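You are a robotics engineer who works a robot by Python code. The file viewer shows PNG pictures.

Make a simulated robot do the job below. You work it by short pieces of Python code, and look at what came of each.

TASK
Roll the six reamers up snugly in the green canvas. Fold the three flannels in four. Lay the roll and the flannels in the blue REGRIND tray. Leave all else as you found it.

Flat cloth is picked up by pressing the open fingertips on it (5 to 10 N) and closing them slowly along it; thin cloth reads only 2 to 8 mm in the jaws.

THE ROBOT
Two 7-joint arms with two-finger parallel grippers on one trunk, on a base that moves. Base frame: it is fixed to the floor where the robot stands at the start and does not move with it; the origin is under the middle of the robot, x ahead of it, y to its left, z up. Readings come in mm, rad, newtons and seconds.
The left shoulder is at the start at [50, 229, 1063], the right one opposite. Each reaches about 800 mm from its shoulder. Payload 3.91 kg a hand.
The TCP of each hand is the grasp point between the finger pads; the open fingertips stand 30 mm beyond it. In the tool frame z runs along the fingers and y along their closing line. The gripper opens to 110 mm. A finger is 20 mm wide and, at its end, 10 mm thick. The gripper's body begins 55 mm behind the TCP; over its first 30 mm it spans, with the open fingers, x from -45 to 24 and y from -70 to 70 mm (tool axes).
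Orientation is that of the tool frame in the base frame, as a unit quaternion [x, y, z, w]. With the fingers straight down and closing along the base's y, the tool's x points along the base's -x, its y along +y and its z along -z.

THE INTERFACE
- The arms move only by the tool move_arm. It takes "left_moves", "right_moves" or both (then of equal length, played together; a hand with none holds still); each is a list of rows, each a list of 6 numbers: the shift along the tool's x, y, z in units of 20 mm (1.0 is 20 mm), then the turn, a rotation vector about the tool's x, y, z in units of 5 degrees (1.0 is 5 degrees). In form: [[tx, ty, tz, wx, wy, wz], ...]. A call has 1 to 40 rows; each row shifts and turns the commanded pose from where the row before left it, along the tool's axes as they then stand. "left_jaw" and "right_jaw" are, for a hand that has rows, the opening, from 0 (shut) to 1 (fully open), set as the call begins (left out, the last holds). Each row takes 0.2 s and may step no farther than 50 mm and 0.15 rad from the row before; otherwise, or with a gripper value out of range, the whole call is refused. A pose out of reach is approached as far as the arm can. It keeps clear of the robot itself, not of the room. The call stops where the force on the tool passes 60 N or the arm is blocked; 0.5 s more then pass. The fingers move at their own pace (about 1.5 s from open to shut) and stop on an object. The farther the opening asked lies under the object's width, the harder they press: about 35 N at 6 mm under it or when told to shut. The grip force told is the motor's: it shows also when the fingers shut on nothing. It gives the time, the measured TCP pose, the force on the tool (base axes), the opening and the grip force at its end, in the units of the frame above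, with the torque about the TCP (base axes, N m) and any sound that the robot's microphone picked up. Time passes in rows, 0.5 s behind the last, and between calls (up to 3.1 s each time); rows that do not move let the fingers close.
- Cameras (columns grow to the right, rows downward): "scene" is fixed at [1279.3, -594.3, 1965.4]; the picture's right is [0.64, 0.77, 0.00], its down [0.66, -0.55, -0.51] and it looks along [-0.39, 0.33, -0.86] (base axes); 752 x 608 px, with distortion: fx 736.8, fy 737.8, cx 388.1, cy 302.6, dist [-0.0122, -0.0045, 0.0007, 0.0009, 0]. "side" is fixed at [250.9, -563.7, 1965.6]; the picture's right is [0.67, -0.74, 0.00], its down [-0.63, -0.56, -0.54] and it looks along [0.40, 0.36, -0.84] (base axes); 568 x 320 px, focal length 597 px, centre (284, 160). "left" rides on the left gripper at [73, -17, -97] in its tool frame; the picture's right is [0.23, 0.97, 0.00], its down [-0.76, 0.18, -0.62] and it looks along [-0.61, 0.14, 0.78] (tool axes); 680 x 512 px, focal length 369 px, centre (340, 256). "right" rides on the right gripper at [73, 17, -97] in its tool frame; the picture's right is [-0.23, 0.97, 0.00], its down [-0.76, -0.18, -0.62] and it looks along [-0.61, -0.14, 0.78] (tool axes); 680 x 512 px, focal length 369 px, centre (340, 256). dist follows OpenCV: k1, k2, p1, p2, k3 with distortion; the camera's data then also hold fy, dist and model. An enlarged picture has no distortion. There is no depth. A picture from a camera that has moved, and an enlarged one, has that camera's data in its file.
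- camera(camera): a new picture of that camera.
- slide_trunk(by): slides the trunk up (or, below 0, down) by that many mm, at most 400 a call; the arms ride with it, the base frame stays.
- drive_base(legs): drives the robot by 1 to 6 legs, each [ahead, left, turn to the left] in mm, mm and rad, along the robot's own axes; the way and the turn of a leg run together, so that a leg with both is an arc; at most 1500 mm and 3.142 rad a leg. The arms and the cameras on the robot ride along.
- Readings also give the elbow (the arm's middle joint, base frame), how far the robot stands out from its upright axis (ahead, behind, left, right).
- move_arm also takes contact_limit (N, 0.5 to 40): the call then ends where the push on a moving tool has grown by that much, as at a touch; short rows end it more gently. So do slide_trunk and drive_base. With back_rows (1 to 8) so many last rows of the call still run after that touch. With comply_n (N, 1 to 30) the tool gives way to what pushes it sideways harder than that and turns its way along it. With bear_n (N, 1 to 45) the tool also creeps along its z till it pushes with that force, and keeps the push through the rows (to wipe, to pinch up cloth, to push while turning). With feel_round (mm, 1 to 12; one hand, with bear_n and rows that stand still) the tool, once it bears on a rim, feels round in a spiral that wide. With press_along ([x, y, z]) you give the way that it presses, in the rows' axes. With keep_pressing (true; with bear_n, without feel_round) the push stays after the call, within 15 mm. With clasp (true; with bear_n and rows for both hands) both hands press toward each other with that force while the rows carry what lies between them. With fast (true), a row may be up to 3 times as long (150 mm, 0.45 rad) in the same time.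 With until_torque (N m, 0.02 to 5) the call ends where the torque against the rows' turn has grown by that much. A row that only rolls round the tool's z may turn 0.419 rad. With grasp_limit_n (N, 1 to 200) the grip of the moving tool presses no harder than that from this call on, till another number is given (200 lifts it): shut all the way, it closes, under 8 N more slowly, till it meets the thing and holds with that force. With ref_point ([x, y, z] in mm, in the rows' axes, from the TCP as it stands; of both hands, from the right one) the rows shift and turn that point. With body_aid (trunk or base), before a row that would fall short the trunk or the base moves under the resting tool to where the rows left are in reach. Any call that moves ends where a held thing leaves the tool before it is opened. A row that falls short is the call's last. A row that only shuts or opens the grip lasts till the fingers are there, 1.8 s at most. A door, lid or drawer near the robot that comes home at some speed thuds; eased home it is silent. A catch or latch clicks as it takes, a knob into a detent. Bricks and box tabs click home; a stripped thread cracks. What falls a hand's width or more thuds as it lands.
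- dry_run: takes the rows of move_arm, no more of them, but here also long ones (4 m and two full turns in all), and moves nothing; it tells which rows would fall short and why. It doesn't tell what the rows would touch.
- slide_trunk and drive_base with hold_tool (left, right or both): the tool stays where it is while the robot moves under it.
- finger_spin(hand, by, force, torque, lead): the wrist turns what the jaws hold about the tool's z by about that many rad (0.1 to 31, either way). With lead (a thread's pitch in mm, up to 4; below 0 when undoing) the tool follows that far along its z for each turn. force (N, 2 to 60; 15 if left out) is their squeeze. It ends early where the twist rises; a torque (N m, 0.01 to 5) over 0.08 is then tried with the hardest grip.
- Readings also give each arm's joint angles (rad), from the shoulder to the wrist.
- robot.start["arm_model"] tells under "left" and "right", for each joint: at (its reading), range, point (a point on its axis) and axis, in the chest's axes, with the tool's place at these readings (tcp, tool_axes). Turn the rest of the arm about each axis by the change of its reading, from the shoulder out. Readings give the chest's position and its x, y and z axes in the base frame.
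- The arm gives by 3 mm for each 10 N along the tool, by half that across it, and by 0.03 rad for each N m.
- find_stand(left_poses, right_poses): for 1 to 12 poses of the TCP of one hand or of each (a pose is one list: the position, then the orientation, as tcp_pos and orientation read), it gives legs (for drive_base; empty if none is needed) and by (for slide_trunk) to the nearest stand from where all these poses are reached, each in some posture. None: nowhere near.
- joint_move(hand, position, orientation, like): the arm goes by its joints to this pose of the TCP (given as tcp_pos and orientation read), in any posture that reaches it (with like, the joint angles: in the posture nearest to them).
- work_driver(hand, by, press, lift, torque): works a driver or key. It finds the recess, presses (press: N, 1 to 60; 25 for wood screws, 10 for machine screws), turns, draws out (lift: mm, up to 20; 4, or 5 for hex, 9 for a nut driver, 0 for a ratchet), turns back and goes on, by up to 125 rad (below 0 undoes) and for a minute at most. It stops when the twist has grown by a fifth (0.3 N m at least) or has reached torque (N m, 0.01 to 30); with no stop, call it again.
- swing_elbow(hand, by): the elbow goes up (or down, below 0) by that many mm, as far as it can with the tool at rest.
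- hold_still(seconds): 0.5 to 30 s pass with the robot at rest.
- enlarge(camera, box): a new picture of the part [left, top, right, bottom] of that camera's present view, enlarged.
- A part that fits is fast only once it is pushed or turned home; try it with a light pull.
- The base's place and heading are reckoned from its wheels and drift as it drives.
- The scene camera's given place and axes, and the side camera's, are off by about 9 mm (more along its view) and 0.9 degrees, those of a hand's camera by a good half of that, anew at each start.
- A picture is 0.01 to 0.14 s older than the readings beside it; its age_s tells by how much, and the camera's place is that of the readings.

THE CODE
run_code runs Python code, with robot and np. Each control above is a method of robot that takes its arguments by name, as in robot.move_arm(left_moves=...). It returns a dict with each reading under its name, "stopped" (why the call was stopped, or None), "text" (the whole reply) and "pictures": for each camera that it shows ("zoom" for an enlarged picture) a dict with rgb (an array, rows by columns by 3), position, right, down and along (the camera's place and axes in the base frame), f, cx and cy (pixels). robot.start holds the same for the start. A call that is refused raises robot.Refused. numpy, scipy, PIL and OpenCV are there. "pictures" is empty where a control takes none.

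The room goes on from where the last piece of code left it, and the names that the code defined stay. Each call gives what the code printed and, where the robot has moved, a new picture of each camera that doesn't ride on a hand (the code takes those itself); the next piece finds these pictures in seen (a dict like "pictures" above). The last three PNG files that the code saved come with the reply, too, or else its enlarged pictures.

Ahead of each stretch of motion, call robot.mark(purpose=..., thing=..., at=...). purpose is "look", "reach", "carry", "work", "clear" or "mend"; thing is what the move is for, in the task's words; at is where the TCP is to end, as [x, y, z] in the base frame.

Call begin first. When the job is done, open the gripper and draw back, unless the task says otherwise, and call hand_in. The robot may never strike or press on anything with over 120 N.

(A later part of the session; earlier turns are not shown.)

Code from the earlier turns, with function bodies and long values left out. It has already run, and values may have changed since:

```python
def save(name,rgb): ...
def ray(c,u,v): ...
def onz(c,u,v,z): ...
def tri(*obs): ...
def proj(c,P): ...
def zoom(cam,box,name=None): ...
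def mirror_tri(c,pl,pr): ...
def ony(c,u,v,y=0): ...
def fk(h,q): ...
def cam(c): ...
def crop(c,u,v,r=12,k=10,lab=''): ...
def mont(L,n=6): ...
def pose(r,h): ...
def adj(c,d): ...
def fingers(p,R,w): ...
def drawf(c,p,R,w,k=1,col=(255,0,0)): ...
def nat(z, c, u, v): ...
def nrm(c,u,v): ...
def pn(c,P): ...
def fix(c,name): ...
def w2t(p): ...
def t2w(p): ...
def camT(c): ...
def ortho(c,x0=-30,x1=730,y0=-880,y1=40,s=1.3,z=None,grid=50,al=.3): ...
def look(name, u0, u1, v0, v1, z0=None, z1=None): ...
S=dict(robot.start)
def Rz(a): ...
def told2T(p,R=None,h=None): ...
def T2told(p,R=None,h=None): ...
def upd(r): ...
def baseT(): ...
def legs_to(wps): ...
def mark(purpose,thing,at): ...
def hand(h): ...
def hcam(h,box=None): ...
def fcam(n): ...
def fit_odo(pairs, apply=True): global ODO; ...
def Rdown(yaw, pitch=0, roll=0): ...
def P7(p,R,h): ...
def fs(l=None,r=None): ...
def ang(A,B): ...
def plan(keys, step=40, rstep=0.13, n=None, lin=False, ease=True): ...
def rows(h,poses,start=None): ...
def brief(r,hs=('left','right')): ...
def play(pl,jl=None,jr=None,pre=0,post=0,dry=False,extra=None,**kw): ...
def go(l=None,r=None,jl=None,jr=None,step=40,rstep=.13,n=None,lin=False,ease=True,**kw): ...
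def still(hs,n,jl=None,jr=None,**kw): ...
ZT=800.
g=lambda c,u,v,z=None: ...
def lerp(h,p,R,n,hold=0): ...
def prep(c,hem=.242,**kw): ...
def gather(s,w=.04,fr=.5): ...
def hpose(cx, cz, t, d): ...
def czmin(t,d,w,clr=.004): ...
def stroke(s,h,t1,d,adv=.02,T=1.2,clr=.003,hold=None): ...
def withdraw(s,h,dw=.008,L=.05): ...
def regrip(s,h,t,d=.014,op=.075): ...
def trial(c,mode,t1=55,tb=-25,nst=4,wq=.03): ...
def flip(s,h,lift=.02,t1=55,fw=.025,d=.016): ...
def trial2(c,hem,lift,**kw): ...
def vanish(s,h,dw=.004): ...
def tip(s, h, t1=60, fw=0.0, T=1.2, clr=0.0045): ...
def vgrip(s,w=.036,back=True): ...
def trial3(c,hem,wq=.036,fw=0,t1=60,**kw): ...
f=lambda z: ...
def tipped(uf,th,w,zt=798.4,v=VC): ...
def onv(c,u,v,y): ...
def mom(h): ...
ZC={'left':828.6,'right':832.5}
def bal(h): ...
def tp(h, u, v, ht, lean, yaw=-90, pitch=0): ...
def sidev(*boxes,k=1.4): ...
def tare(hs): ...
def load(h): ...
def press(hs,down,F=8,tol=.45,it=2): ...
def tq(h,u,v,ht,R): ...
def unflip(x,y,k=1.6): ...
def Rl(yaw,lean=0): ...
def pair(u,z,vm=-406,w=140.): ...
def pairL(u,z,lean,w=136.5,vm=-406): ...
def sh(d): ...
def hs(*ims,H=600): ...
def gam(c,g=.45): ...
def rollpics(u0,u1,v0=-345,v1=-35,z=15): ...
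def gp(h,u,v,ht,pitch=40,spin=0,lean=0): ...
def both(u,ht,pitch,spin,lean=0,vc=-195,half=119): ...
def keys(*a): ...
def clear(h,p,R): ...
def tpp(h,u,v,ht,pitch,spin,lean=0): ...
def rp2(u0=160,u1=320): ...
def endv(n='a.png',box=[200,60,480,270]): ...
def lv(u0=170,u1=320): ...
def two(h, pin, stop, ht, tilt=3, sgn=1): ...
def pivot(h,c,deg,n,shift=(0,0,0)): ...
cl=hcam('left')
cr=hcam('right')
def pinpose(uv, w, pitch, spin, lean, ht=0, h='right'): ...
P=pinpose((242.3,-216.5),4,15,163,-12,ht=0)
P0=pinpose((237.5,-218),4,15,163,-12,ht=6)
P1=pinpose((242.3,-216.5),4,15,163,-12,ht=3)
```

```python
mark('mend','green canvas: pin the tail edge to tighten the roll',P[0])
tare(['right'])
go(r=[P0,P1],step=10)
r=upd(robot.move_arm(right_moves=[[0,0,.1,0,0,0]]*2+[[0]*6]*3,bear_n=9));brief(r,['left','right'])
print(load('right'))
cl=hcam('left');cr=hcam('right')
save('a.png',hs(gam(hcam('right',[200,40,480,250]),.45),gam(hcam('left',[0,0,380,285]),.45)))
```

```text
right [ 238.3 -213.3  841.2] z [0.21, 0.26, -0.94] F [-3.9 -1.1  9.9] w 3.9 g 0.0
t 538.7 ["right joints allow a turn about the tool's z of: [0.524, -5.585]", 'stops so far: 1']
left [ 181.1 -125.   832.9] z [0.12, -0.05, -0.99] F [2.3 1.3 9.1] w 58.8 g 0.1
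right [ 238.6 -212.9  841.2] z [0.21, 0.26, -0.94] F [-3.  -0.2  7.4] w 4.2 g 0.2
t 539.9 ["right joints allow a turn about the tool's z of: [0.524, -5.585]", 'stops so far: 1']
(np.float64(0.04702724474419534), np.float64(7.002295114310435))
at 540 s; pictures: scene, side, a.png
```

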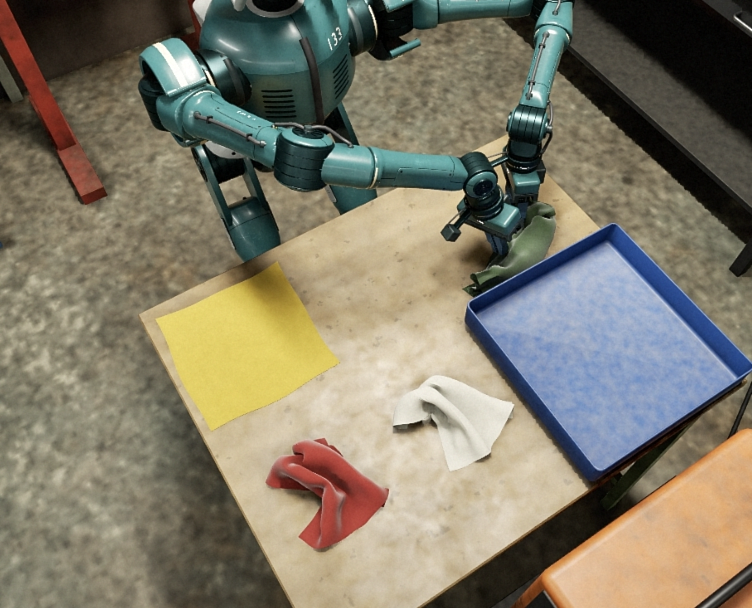

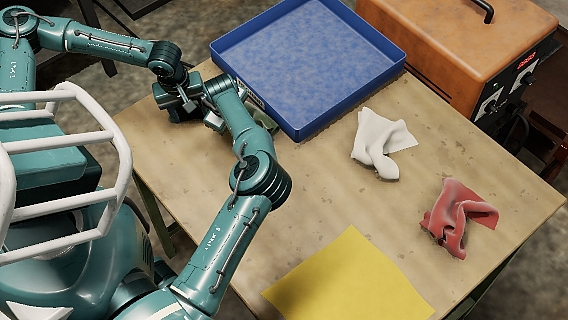

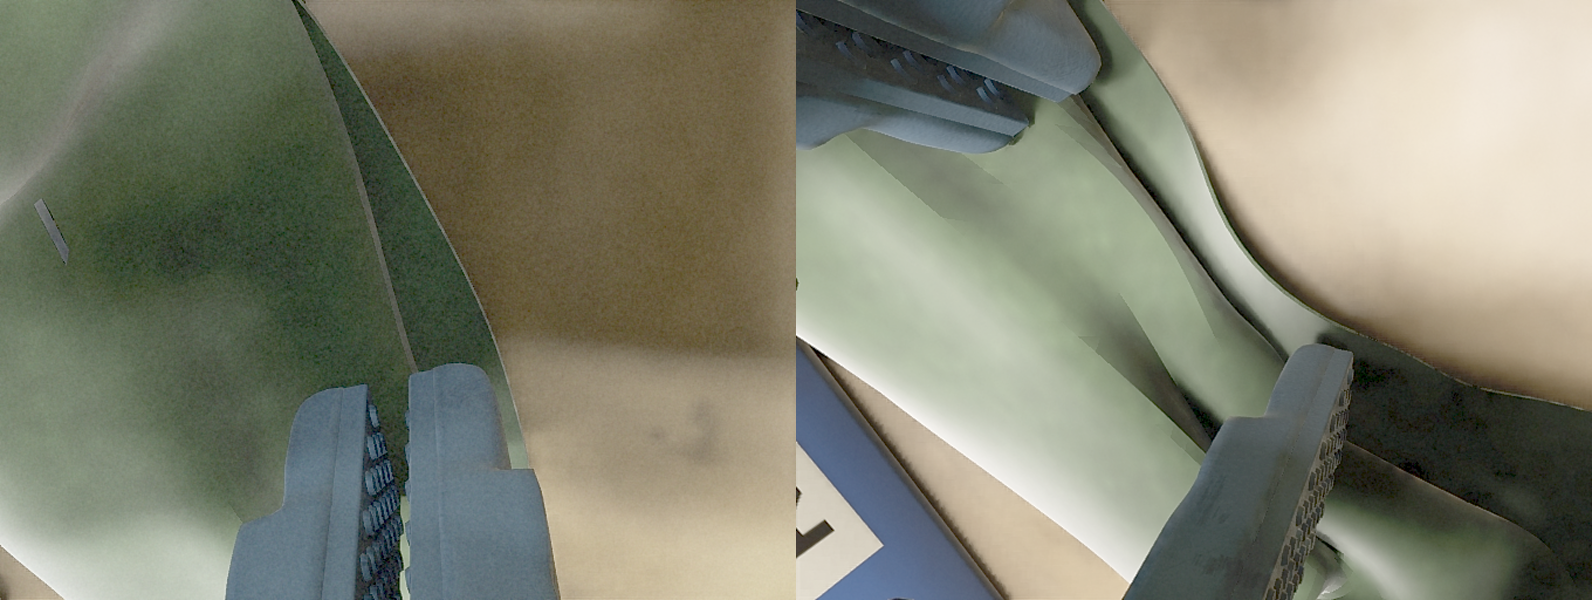

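```python
fw=np.array([np.cos(np.radians(17)),np.sin(np.radians(17))]);c0=np.array([242.3,-216.5])
K=[pinpose(c0-5*fw,4,15,163,-11,ht=8),pinpose(c0-14*fw,4,15,163,-9,ht=4),pinpose(c0-12*fw,4,15,163,-9,ht=2),pinpose(c0-4*fw,4,15,163,-9,ht=2),pinpose(c0+2*fw,4,15,163,-10,ht=2)]
play({'right':K});
cl=hcam('left');cr=hcam('right')
save('a.png',hs(gam(hcam('right',[200,40,480,250]),.45),gam(hcam('left',[0,0,380,285]),.45)))
```

```text
right [ 243.4 -214.1  835. ] z [0.16, 0.26, -0.95] F [-1.3 -0.6  6.7] w 2.7 g 0.1
t 541.7 ["right joints allow a turn about the tool's z of: [0.524, -5.411]", 'stops so far: 1']
at 543 s; pictures: scene, side, a.png
```

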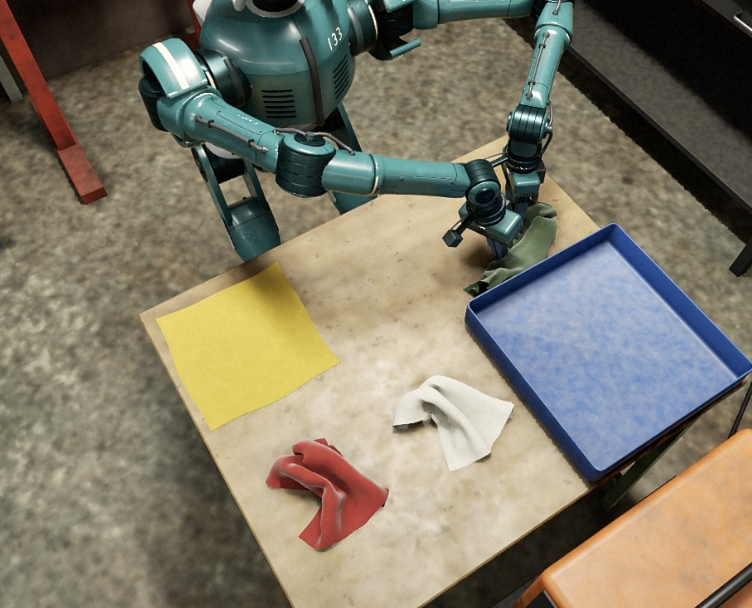

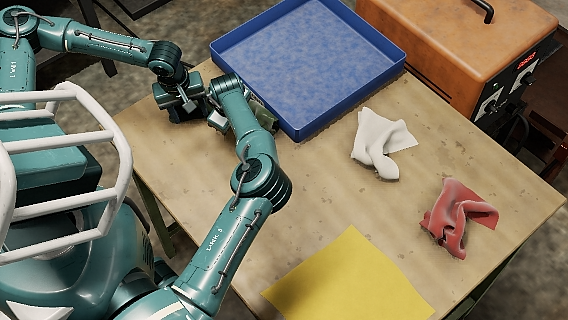

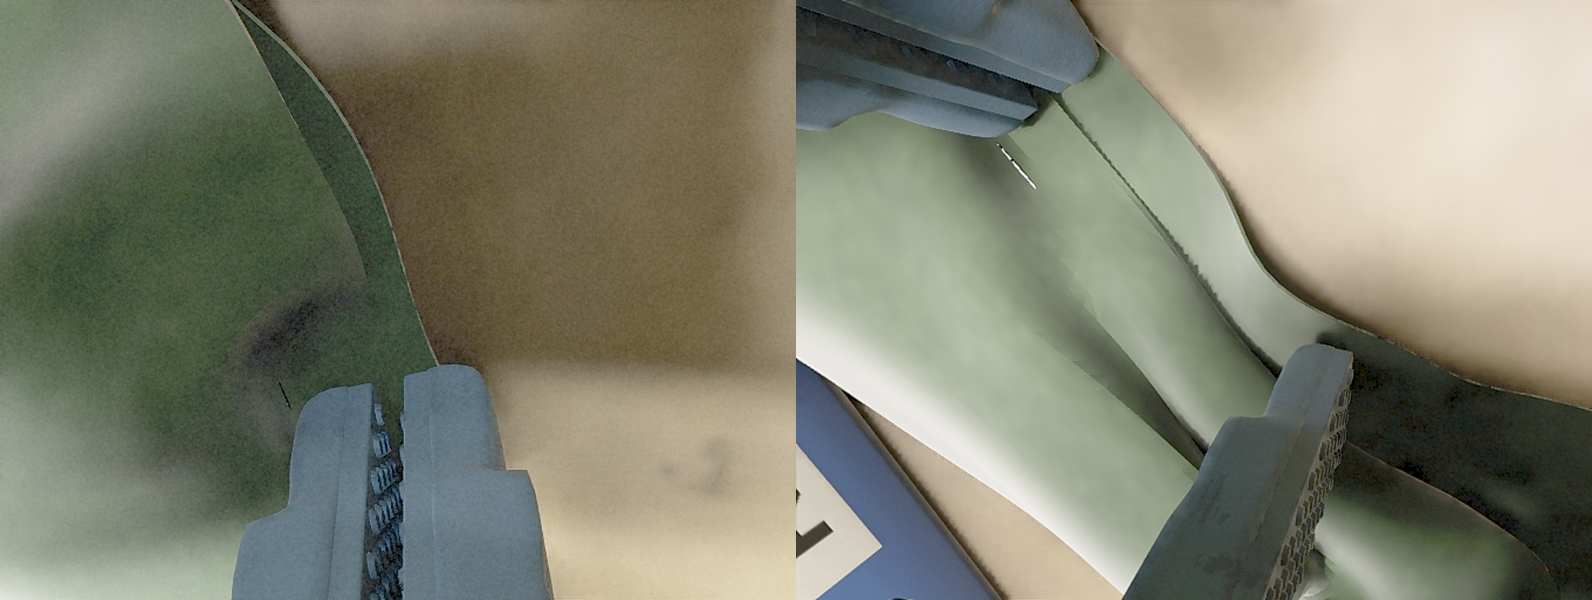

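```python
M,N=load('right');print(M,N,M/N*1000)
p,R=hand('right');print(p,K[-1][0])
cr=hcam('right');cl=hcam('left')
save('b.png',hs(gam({'rgb':ortho(cl,200,290,-230,-140,8,ZT-1,10,.1)},.5),gam({'rgb':ortho(cr,200,290,-280,-190,8,ZT+3,10,.1)},.5),H=720))
w=S['right_gripper_width']
for s in(1,-1):
    for x in(-10,10): print(s,x,(p+R@[x,s*w/2,30]).round(1),(p+R@[x,s*(w/2+10),30]).round(1))
```

```text
-0.08189073453998982 6.104477103690154 -13.414864721253013
[ 243.4 -214.1  835. ] [ 242.7 -213.4  836.5]
1 -10 [ 243.8 -197.4  808.1] [ 234.5 -200.2  805.7]
1 10 [ 250.4 -215.9  804.2] [ 241.1 -218.7  801.8]
-1 -10 [ 246.3 -196.7  808.7] [ 255.6 -193.8  811.1]
-1 10 [ 252.9 -215.1  804.8] [ 262.2 -212.3  807.2]
at 543 s; pictures: b.png
```

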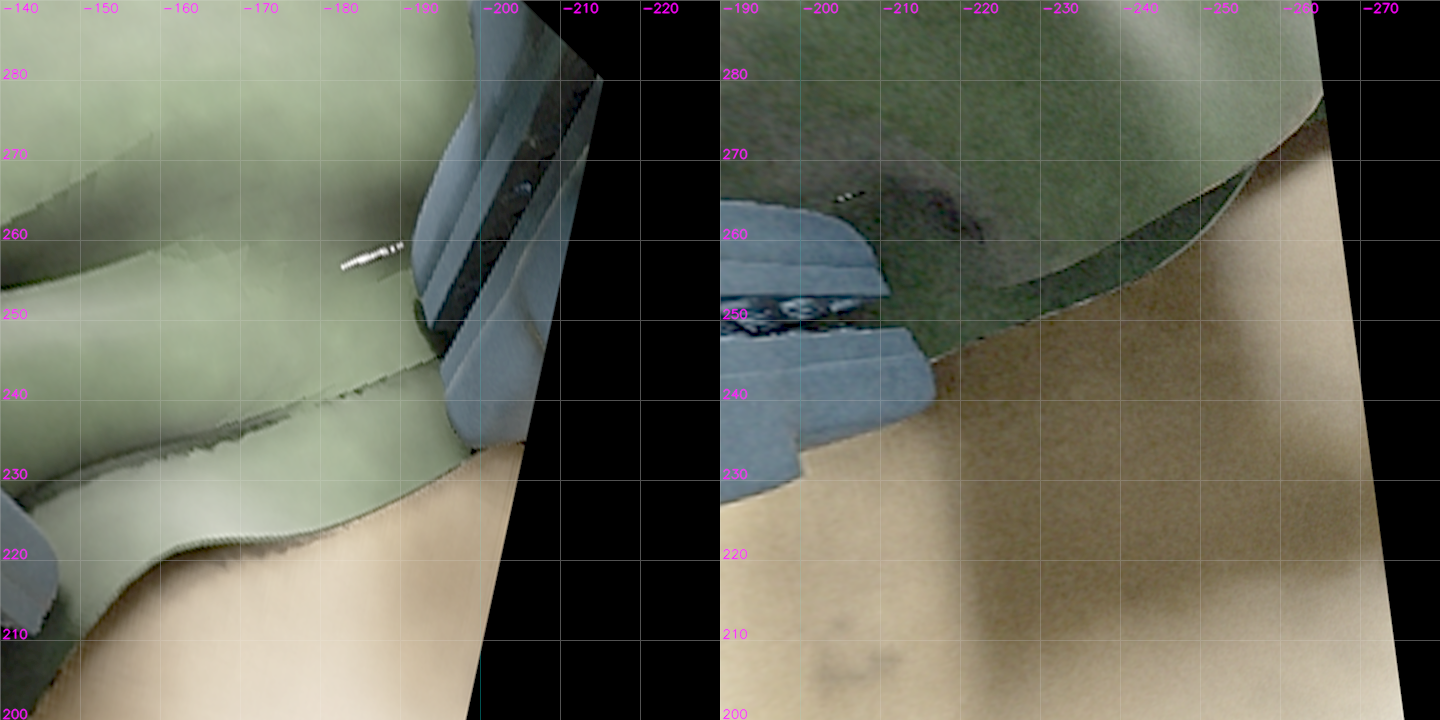

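```python
p,R=hand('right');d=np.r_[fw,0]
R2=tpp('right',0,0,0,11,163,-8)[1]
K=[(p+[0,0,4.5]+1*d,R),(p+[0,0,4.5]+7.5*d+[0,1,0],R2),(p+[0,0,2]+8*d+[0,1,0],R2),(p+[0,0,-1.5]+8*d+[0,1,0],R2)]
play({'right':K});
M,N=load('right');print(M,N,M/N*1000)
def tips(h='right'):
    p,R=hand(h);w=S[h+'_gripper_width']
    for s in(1,-1):
        for x in(-10,10): print(s,x,(p+R@[x,s*w/2,30]).round(1),(p+R@[x,s*(w/2+10),30]).round(1))
tips()
cr=hcam('right');cl=hcam('left')
save('a.png',hs(gam(hcam('right',[200,40,480,250]),.45),gam(hcam('left',[0,0,380,285]),.45)))
save('b.png',hs(gam({'rgb':ortho(cl,200,290,-230,-140,8,ZT-1,10,.1)},.5),gam({'rgb':ortho(cr,200,290,-280,-190,8,ZT+3,10,.1)},.5),H=720))
```

```text
right [ 248.4 -210.4  835.2] z [0.13, 0.19, -0.97] F [-6.8 -0.6 11.5] w 2.7 g 0.2
t 543.8 ["right joints allow a turn about the tool's z of: [0.524, -5.411]", 'stops so far: 1']
-0.15072554497870336 11.536436796852922 -13.065173210138894
1 -10 [ 247.9 -195.7  807.2] [ 238.5 -198.6  805.4]
1 10 [ 254.2 -214.5  804.4] [ 244.8 -217.4  802.5]
-1 -10 [ 250.4 -194.9  807.7] [ 259.8 -192.1  809.5]
-1 10 [ 256.7 -213.7  804.8] [ 266.1 -210.8  806.7]
at 544 s; pictures: scene, side, a.png, b.png
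```

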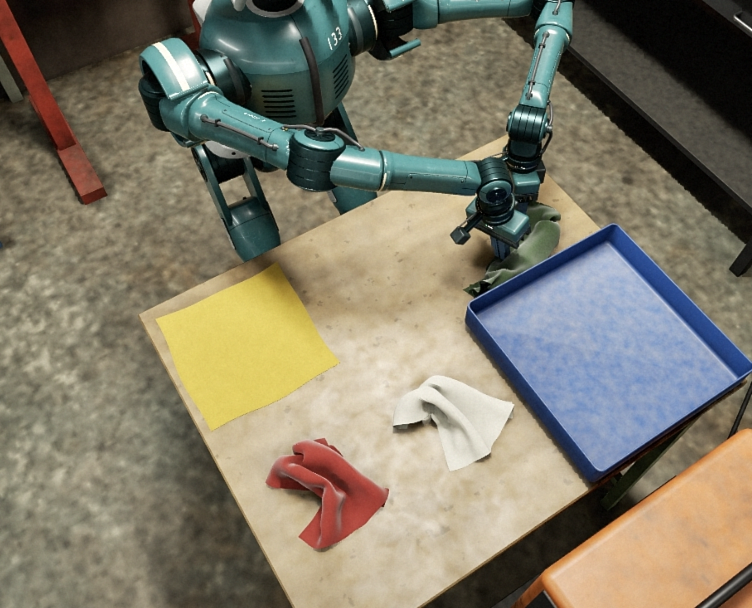

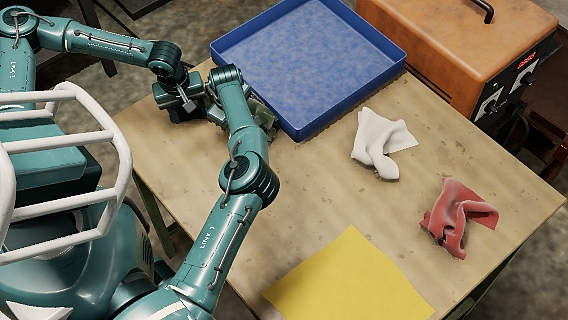

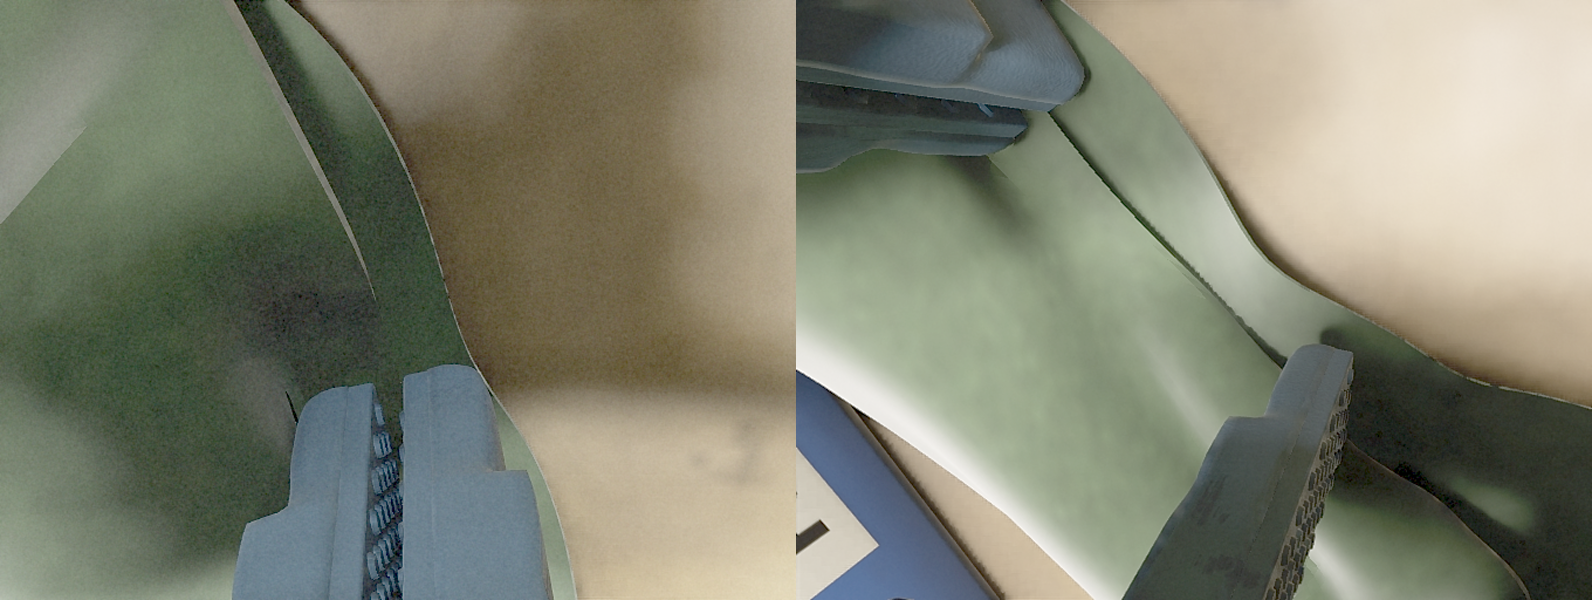

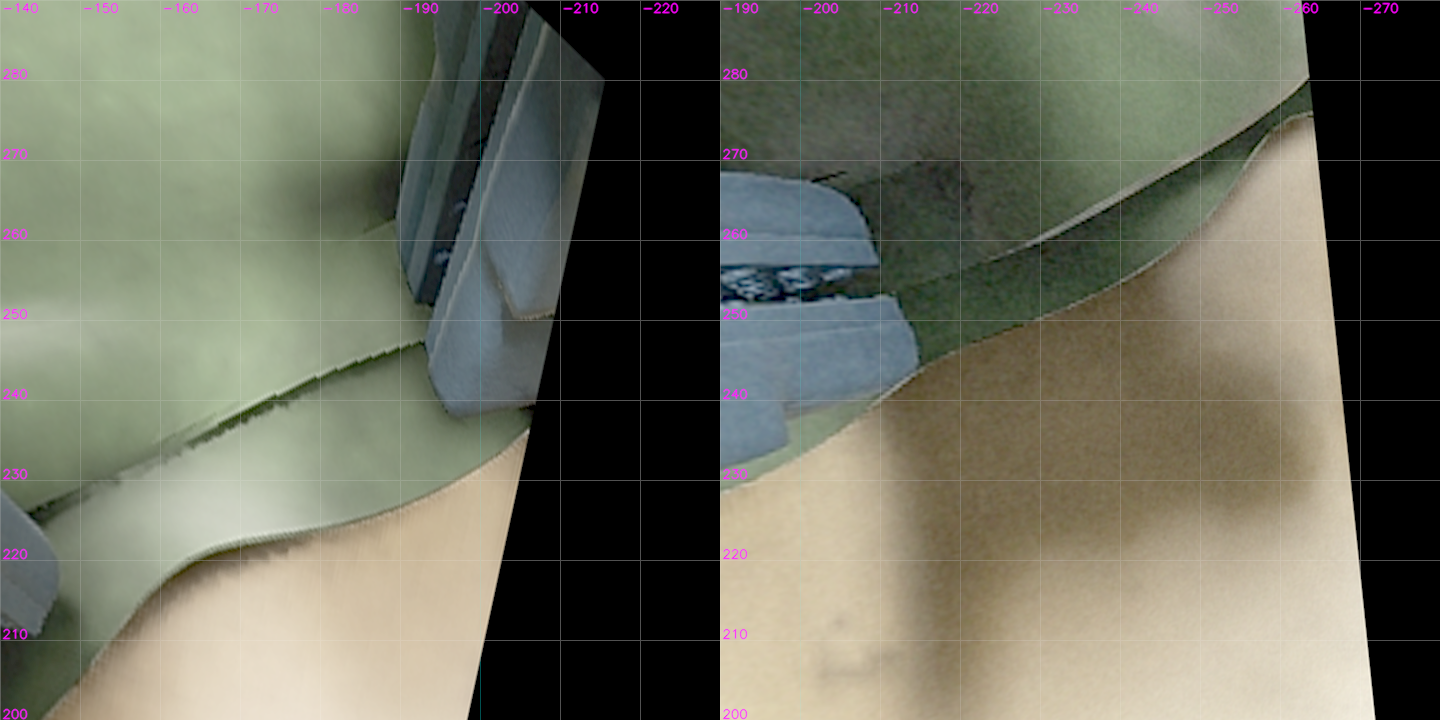

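```python
def pinc(uv,w,pitch,spin,lean,z=802.5):
    R=tpp('right',0,0,0,pitch,spin,lean)[1]
    return np.array([uv[0],uv[1],z])-R@[10,w/2+10,30],R
c0=np.array([244.8,-217.4])
mark('work','green canvas: pull the tail to tighten the roll',pinc(c0-38*fw,36,11,163,-1.5)[0])
K=[pinc(c0-d*fw,2.7,11,163,-8) for d in(5,11,16)]
play({'right':K});print(load('right'))
K=[pinc(c0-d*fw,w_,11,163,l_) for d,w_,l_ in((34,36,-2.5),(38,36,-1.5),(39,36,-1.5))]
play({'right':K,'left':pivot('left',(217,-138),-9,3)},jr=36);print(load('right'))
tips()
def pics2(u0=170,u1=300):
    cr=hcam('right');cl=hcam('left')
    save('a.png',hs(gam(cr,.5),gam(cl,.5)))
    save('b.png',hs(gam({'rgb':ortho(cl,u0,u1,-230,-80,5,ZT-1,10,.1)},.5),gam({'rgb':ortho(cr,u0,u1,-320,-180,5,ZT+3,10,.1)},.5),H=650))
    save('c.png',hs(gam(look('scene',130,340,-335,-30),.55),gam(look('side',130,340,-335,-30),.55)))
pics2()
```

```text
right [ 238.1 -215.1  835. ] z [0.14, 0.19, -0.97] F [2.5 1.4 9.9] w 2.7 g 0.1
t 544.8 ["right joints allow a turn about the tool's z of: [0.524, -5.411]", 'stops so far: 1']
(np.float64(-0.1436238308347338), np.float64(8.328847608508923))
right [ 230.5 -217.3  835.7] z [0.03, 0.19, -0.98] F [3.1 1.6 8.9] w 34.8 g 0.0
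left [ 182.9 -120.1  832.6] z [0.1, -0.07, -0.99] F [-0.  -1.5  7.2] w 58.8 g 0.1
t 545.9 ["left joints allow a turn about the tool's z of: [4.712, -1.222]", "right joints allow a turn about the tool's z of: [0.698, -5.411]", 'stops so far: 1']
(np.float64(-0.19328415534252427), np.float64(7.679308046699734))
1 -10 [ 211.7 -207.2  806.6] [ 202.2 -210.1  805.7]
1 10 [ 217.7 -226.   803.1] [ 208.2 -228.9  802.3]
-1 -10 [ 244.9 -197.2  809.4] [ 254.5 -194.3  810.2]
-1 10 [ 250.9 -216.   805.9] [ 260.5 -213.1  806.8]
Traceback (most recent call last):
  File "code219", line 16, in <module>
    pics2()
    ~~~~~^^
  File "code219", line 15, in pics2
    save('c.png',hs(gam(look('scene',130,340,-335,-30),.55),gam(look('side',130,340,-335,-30),.55)))
                        ~~~~^^^^^^^^^^^^^^^^^^^^^^^^^^
  File "code11", line 40, in look
    c=camT(fix(P0[name],name));z0=ZT if z0 is None else z0;z1=z0+40 if z1 is None else z1
               ~~^^^^^^
TypeError: tuple indices must be integers or slices, not str
at 546 s; pictures: scene, side, a.png, b.png
```

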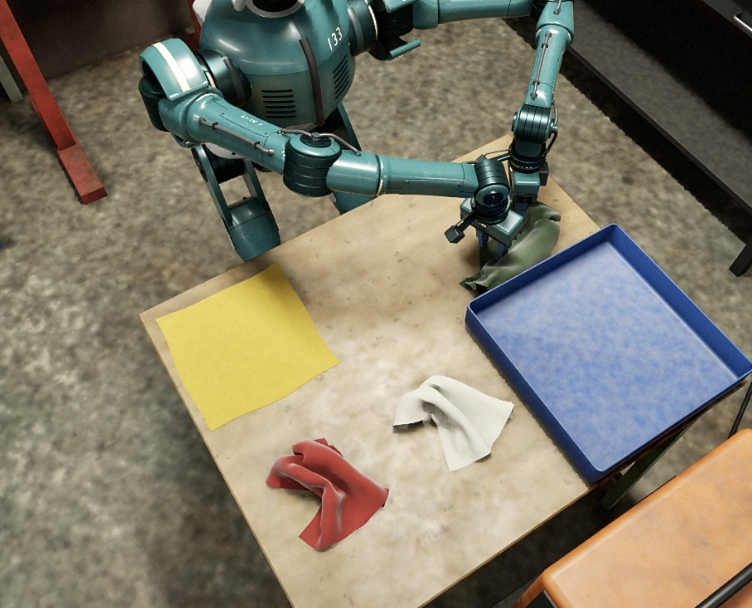

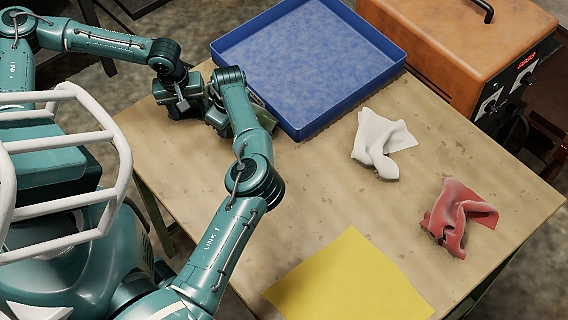

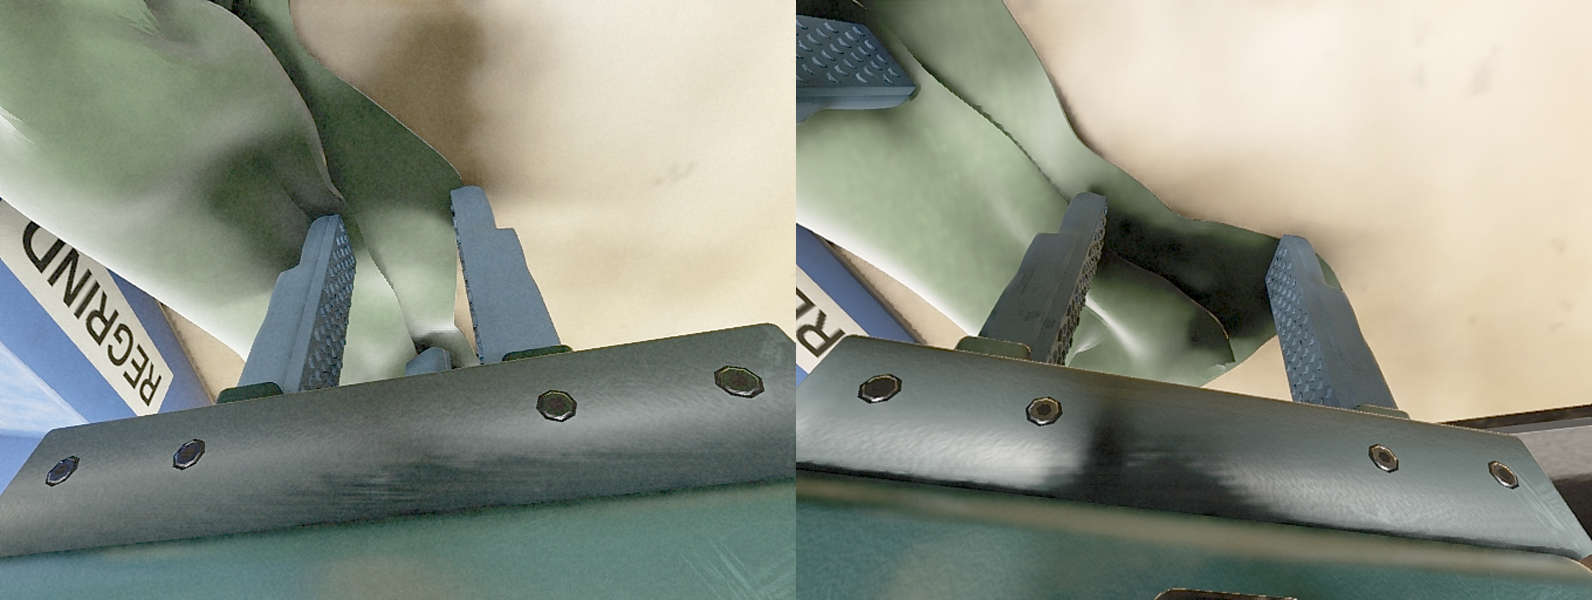

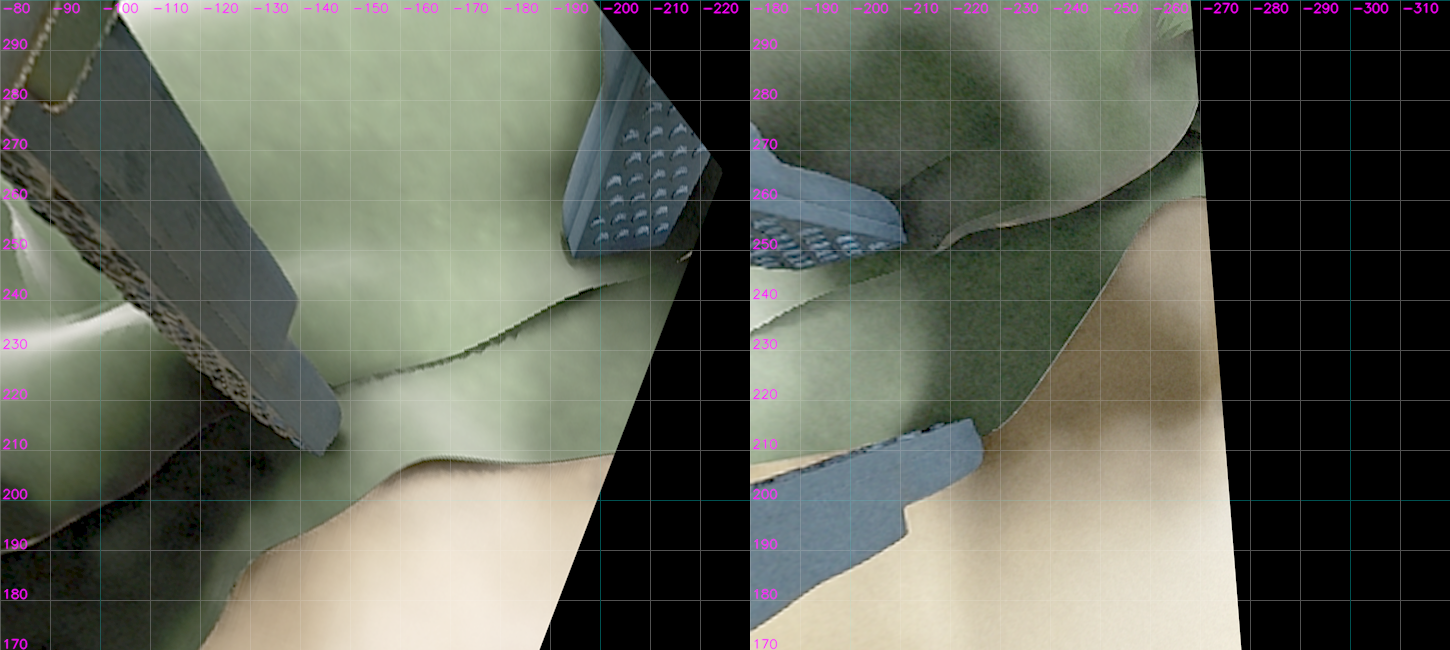

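```python
import types
fn={k:v for k,v in globals().items() if isinstance(v,types.FunctionType) and v.__code__.co_filename.startswith('code')}
def names(co):
    s=set(co.co_names)
    for c in co.co_consts:
        if isinstance(c,types.CodeType): s|=names(c)
    return s
used={}
for k,v in fn.items():
    for n in names(v.__code__):
        if n in globals() and not isinstance(globals()[n],(types.FunctionType,types.ModuleType)): used.setdefault(n,[]).append(k)
print({k:v[:4] for k,v in used.items()})
```

```text
{'ZT': ['ortho', 'look', 'g', 'rollpics'], 'robot': ['zoom', 'mark', 'hcam', 'fcam'], 'T': ['fk', 'fingers', 't2w', 'camT'], 'AM': ['fk'], 'Rot': ['fk', 'pose', 'adj', 'Rz'], 'DC': ['fix'], 'OT': ['w2t', 't2w'], 'RT': ['w2t', 't2w', 'camT', 'told2T'], 'P0': ['look'], 'PIV': ['told2T', 'T2told', 'fit_odo'], 'ODO': ['told2T', 'T2told', 'baseT', 'hcam'], 'HOFF': ['told2T', 'T2told'], 'S': ['upd', 'baseT', 'hand', 'hcam'], 'TA': ['baseT'], 'DH': ['hcam'], 'PchipInterpolator': ['plan'], 'Slerp': ['plan', 'lerp'], 'pin': ['prep', 'gather'], 'Sim': ['prep'], 'P': ['gather', 'withdraw', 'regrip', 'vanish'], 'n': ['gather', 'withdraw', 'regrip', 'vanish'], 'N': ['gather', 'regrip', 'vgrip'], 'r': ['regrip'], 'PS': ['trial', 'trial2', 'trial3'], 'rad': ['trial', 'flip', 'trial2', 'tip'], 'm0': ['bal', 'tare', 'load'], 'ZC': ['tp', 'tq', 'gp', 'clear'], 'f0': ['tare', 'load'], 'RL_': ['pair', 'pairL'], 'RR_': ['pair', 'pairL']}
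at 546 s; pictures: none, as the robot has not moved
```

```python
P0=robot.start['pictures']
print(P0.keys())
pics2()
```

```text
dict_keys(['scene', 'right', 'left', 'side'])
at 546 s; pictures: a.png, b.png, c.png
```

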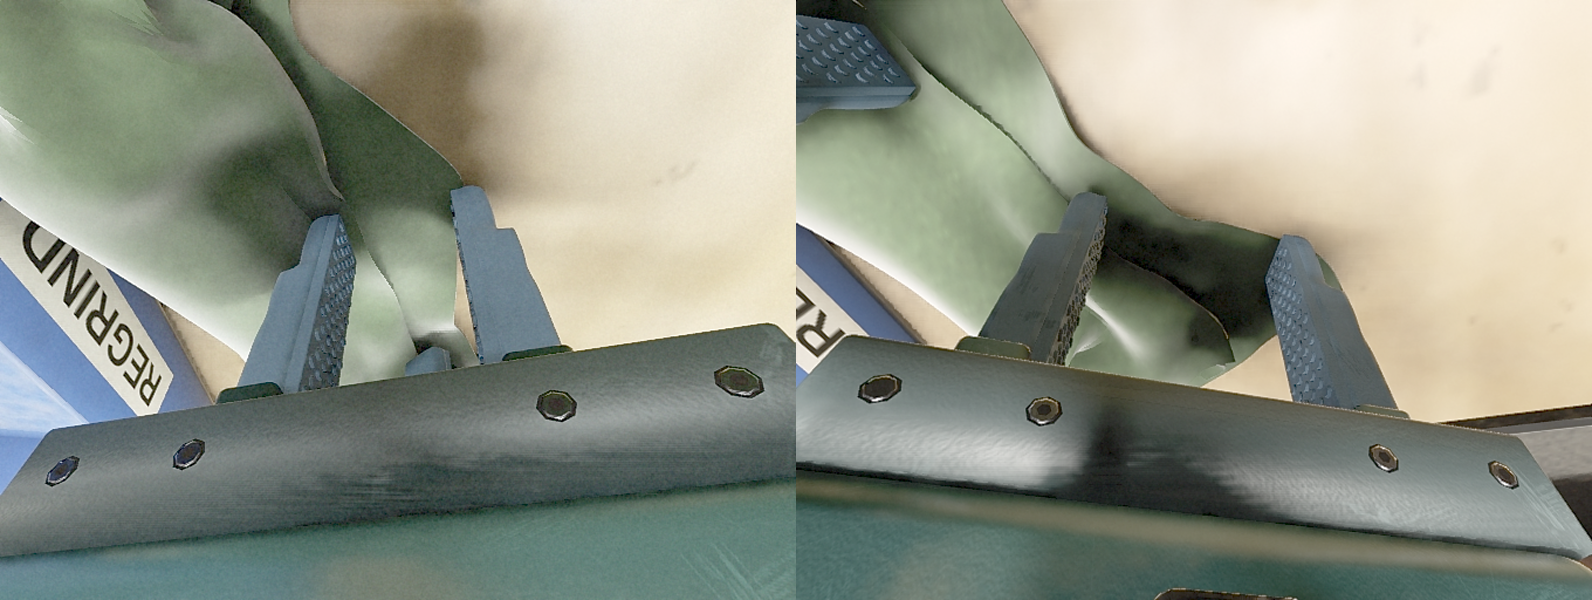

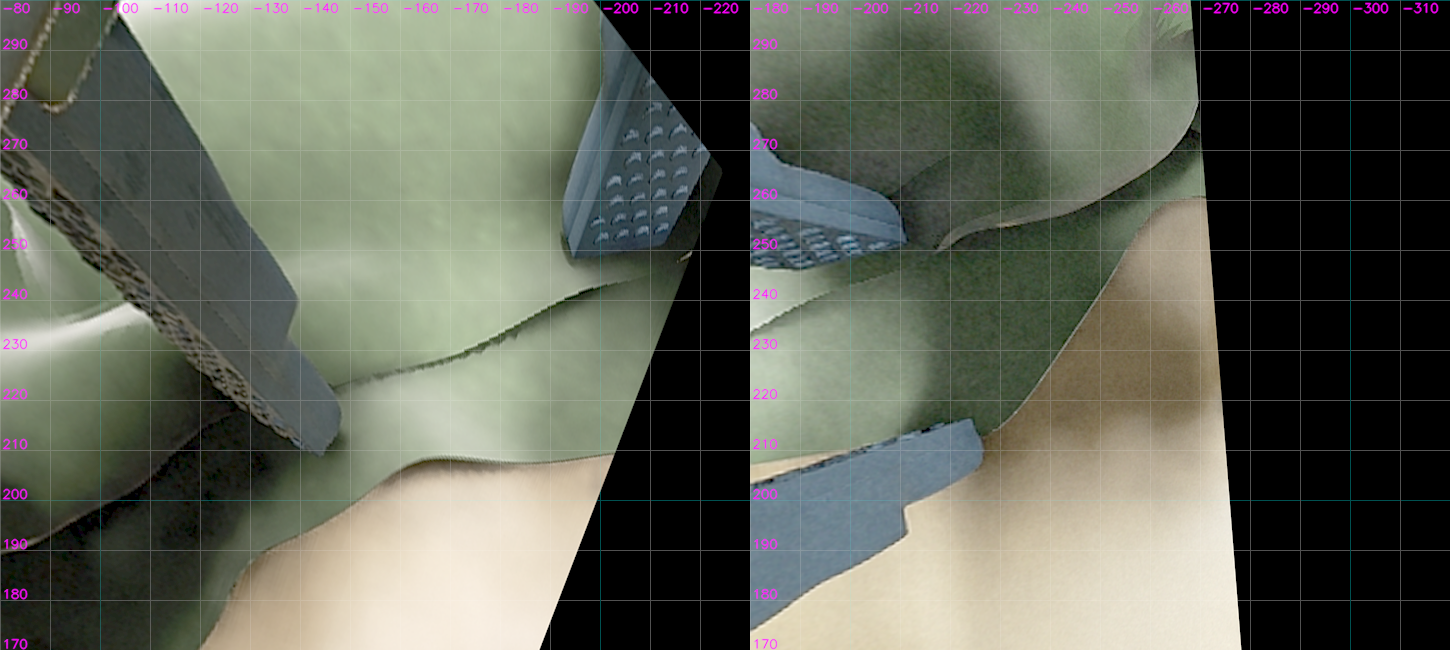

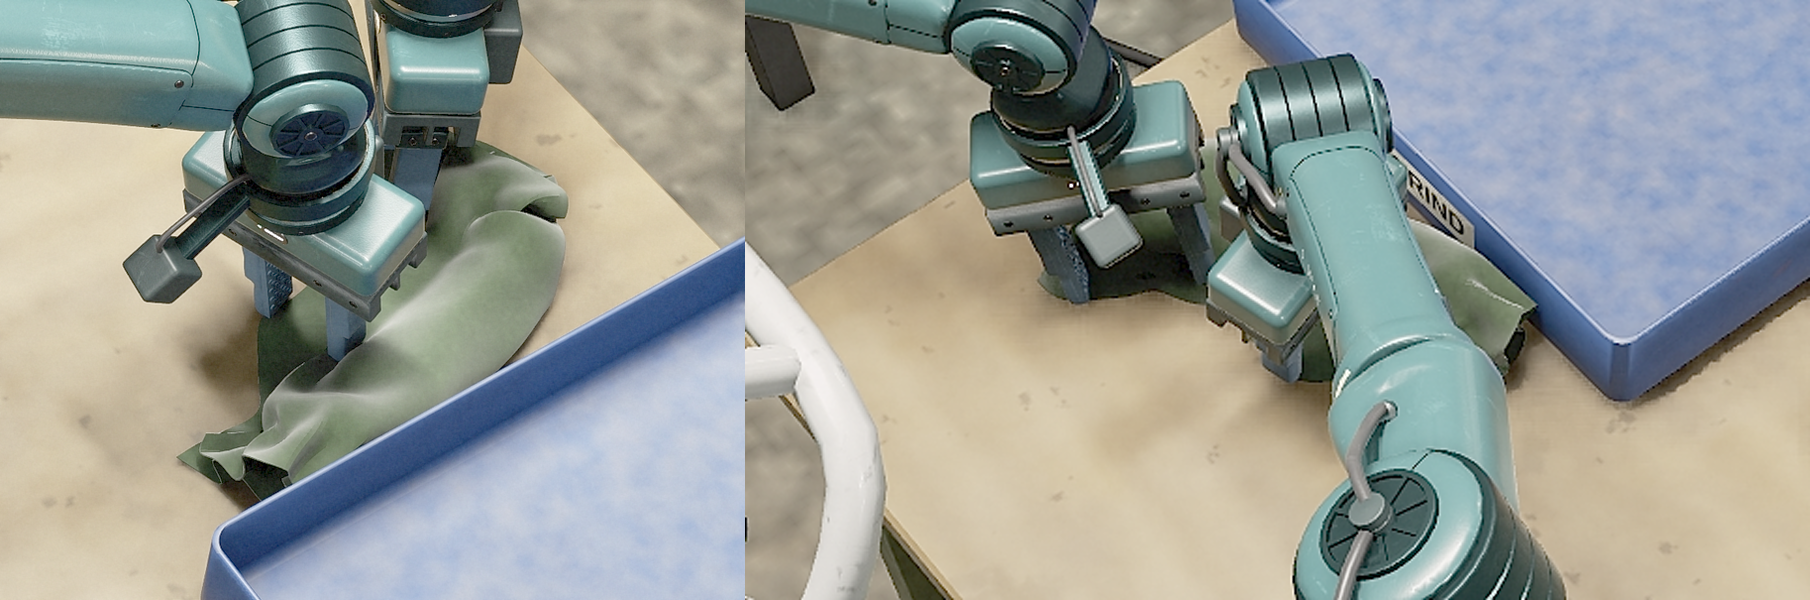

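```python
def fwd(a): return np.array([np.cos(np.radians(a)),np.sin(np.radians(a))])
s0=np.array([255.,-215.])
K=[pinc(s0-81*fwd(19)+6*fwd(19),66,11,161,0,801.8),pinc(s0-81*fwd(21),66,11,159,.5,801.8),pinc(s0-81*fwd(23),66,11,157,1,801.8),pinc(s0-81*fwd(23),66,11,157,1,801.8)]
pl={'right':K,'left':pivot('left',(215,-141),-12,4,shift=(0,0,-.7))}
o=play(pl,dry=True)
if 'every row' in o['text']:
    mark('work','green canvas: pull the tail to tighten the roll',K[-1][0])
    play(pl,jr=66);print(load('right'));tips();pics2(150,280)
```

```text
4 rows: every row is in reach
right [ 215.4 -225.   834.7] z [-0.02, 0.19, -0.98] F [2.5 6.  7. ] w 65.1 g 0.1
left [ 187.5 -114.4  832.5] z [0.09, -0.08, -0.99] F [-1.  -1.8 10. ] w 58.8 g 0.1
t 547.1 ["left joints allow a turn about the tool's z of: [4.538, -1.396]", "right joints allow a turn about the tool's z of: [0.698, -5.411]", 'stops so far: 1']
(np.float64(-0.2563407492454639), np.float64(5.111011205574557))
1 -10 [ 180.7 -222.4  805.5] [ 171.5 -226.2  805. ]
1 10 [ 188.3 -240.5  801.7] [ 179.1 -244.3  801.2]
-1 -10 [ 240.9 -197.8  808.8] [ 250.2 -194.1  809.3]
-1 10 [ 248.5 -216.   805.1] [ 257.8 -212.2  805.6]
at 547 s; pictures: scene, side, a.png, b.png, c.png
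```

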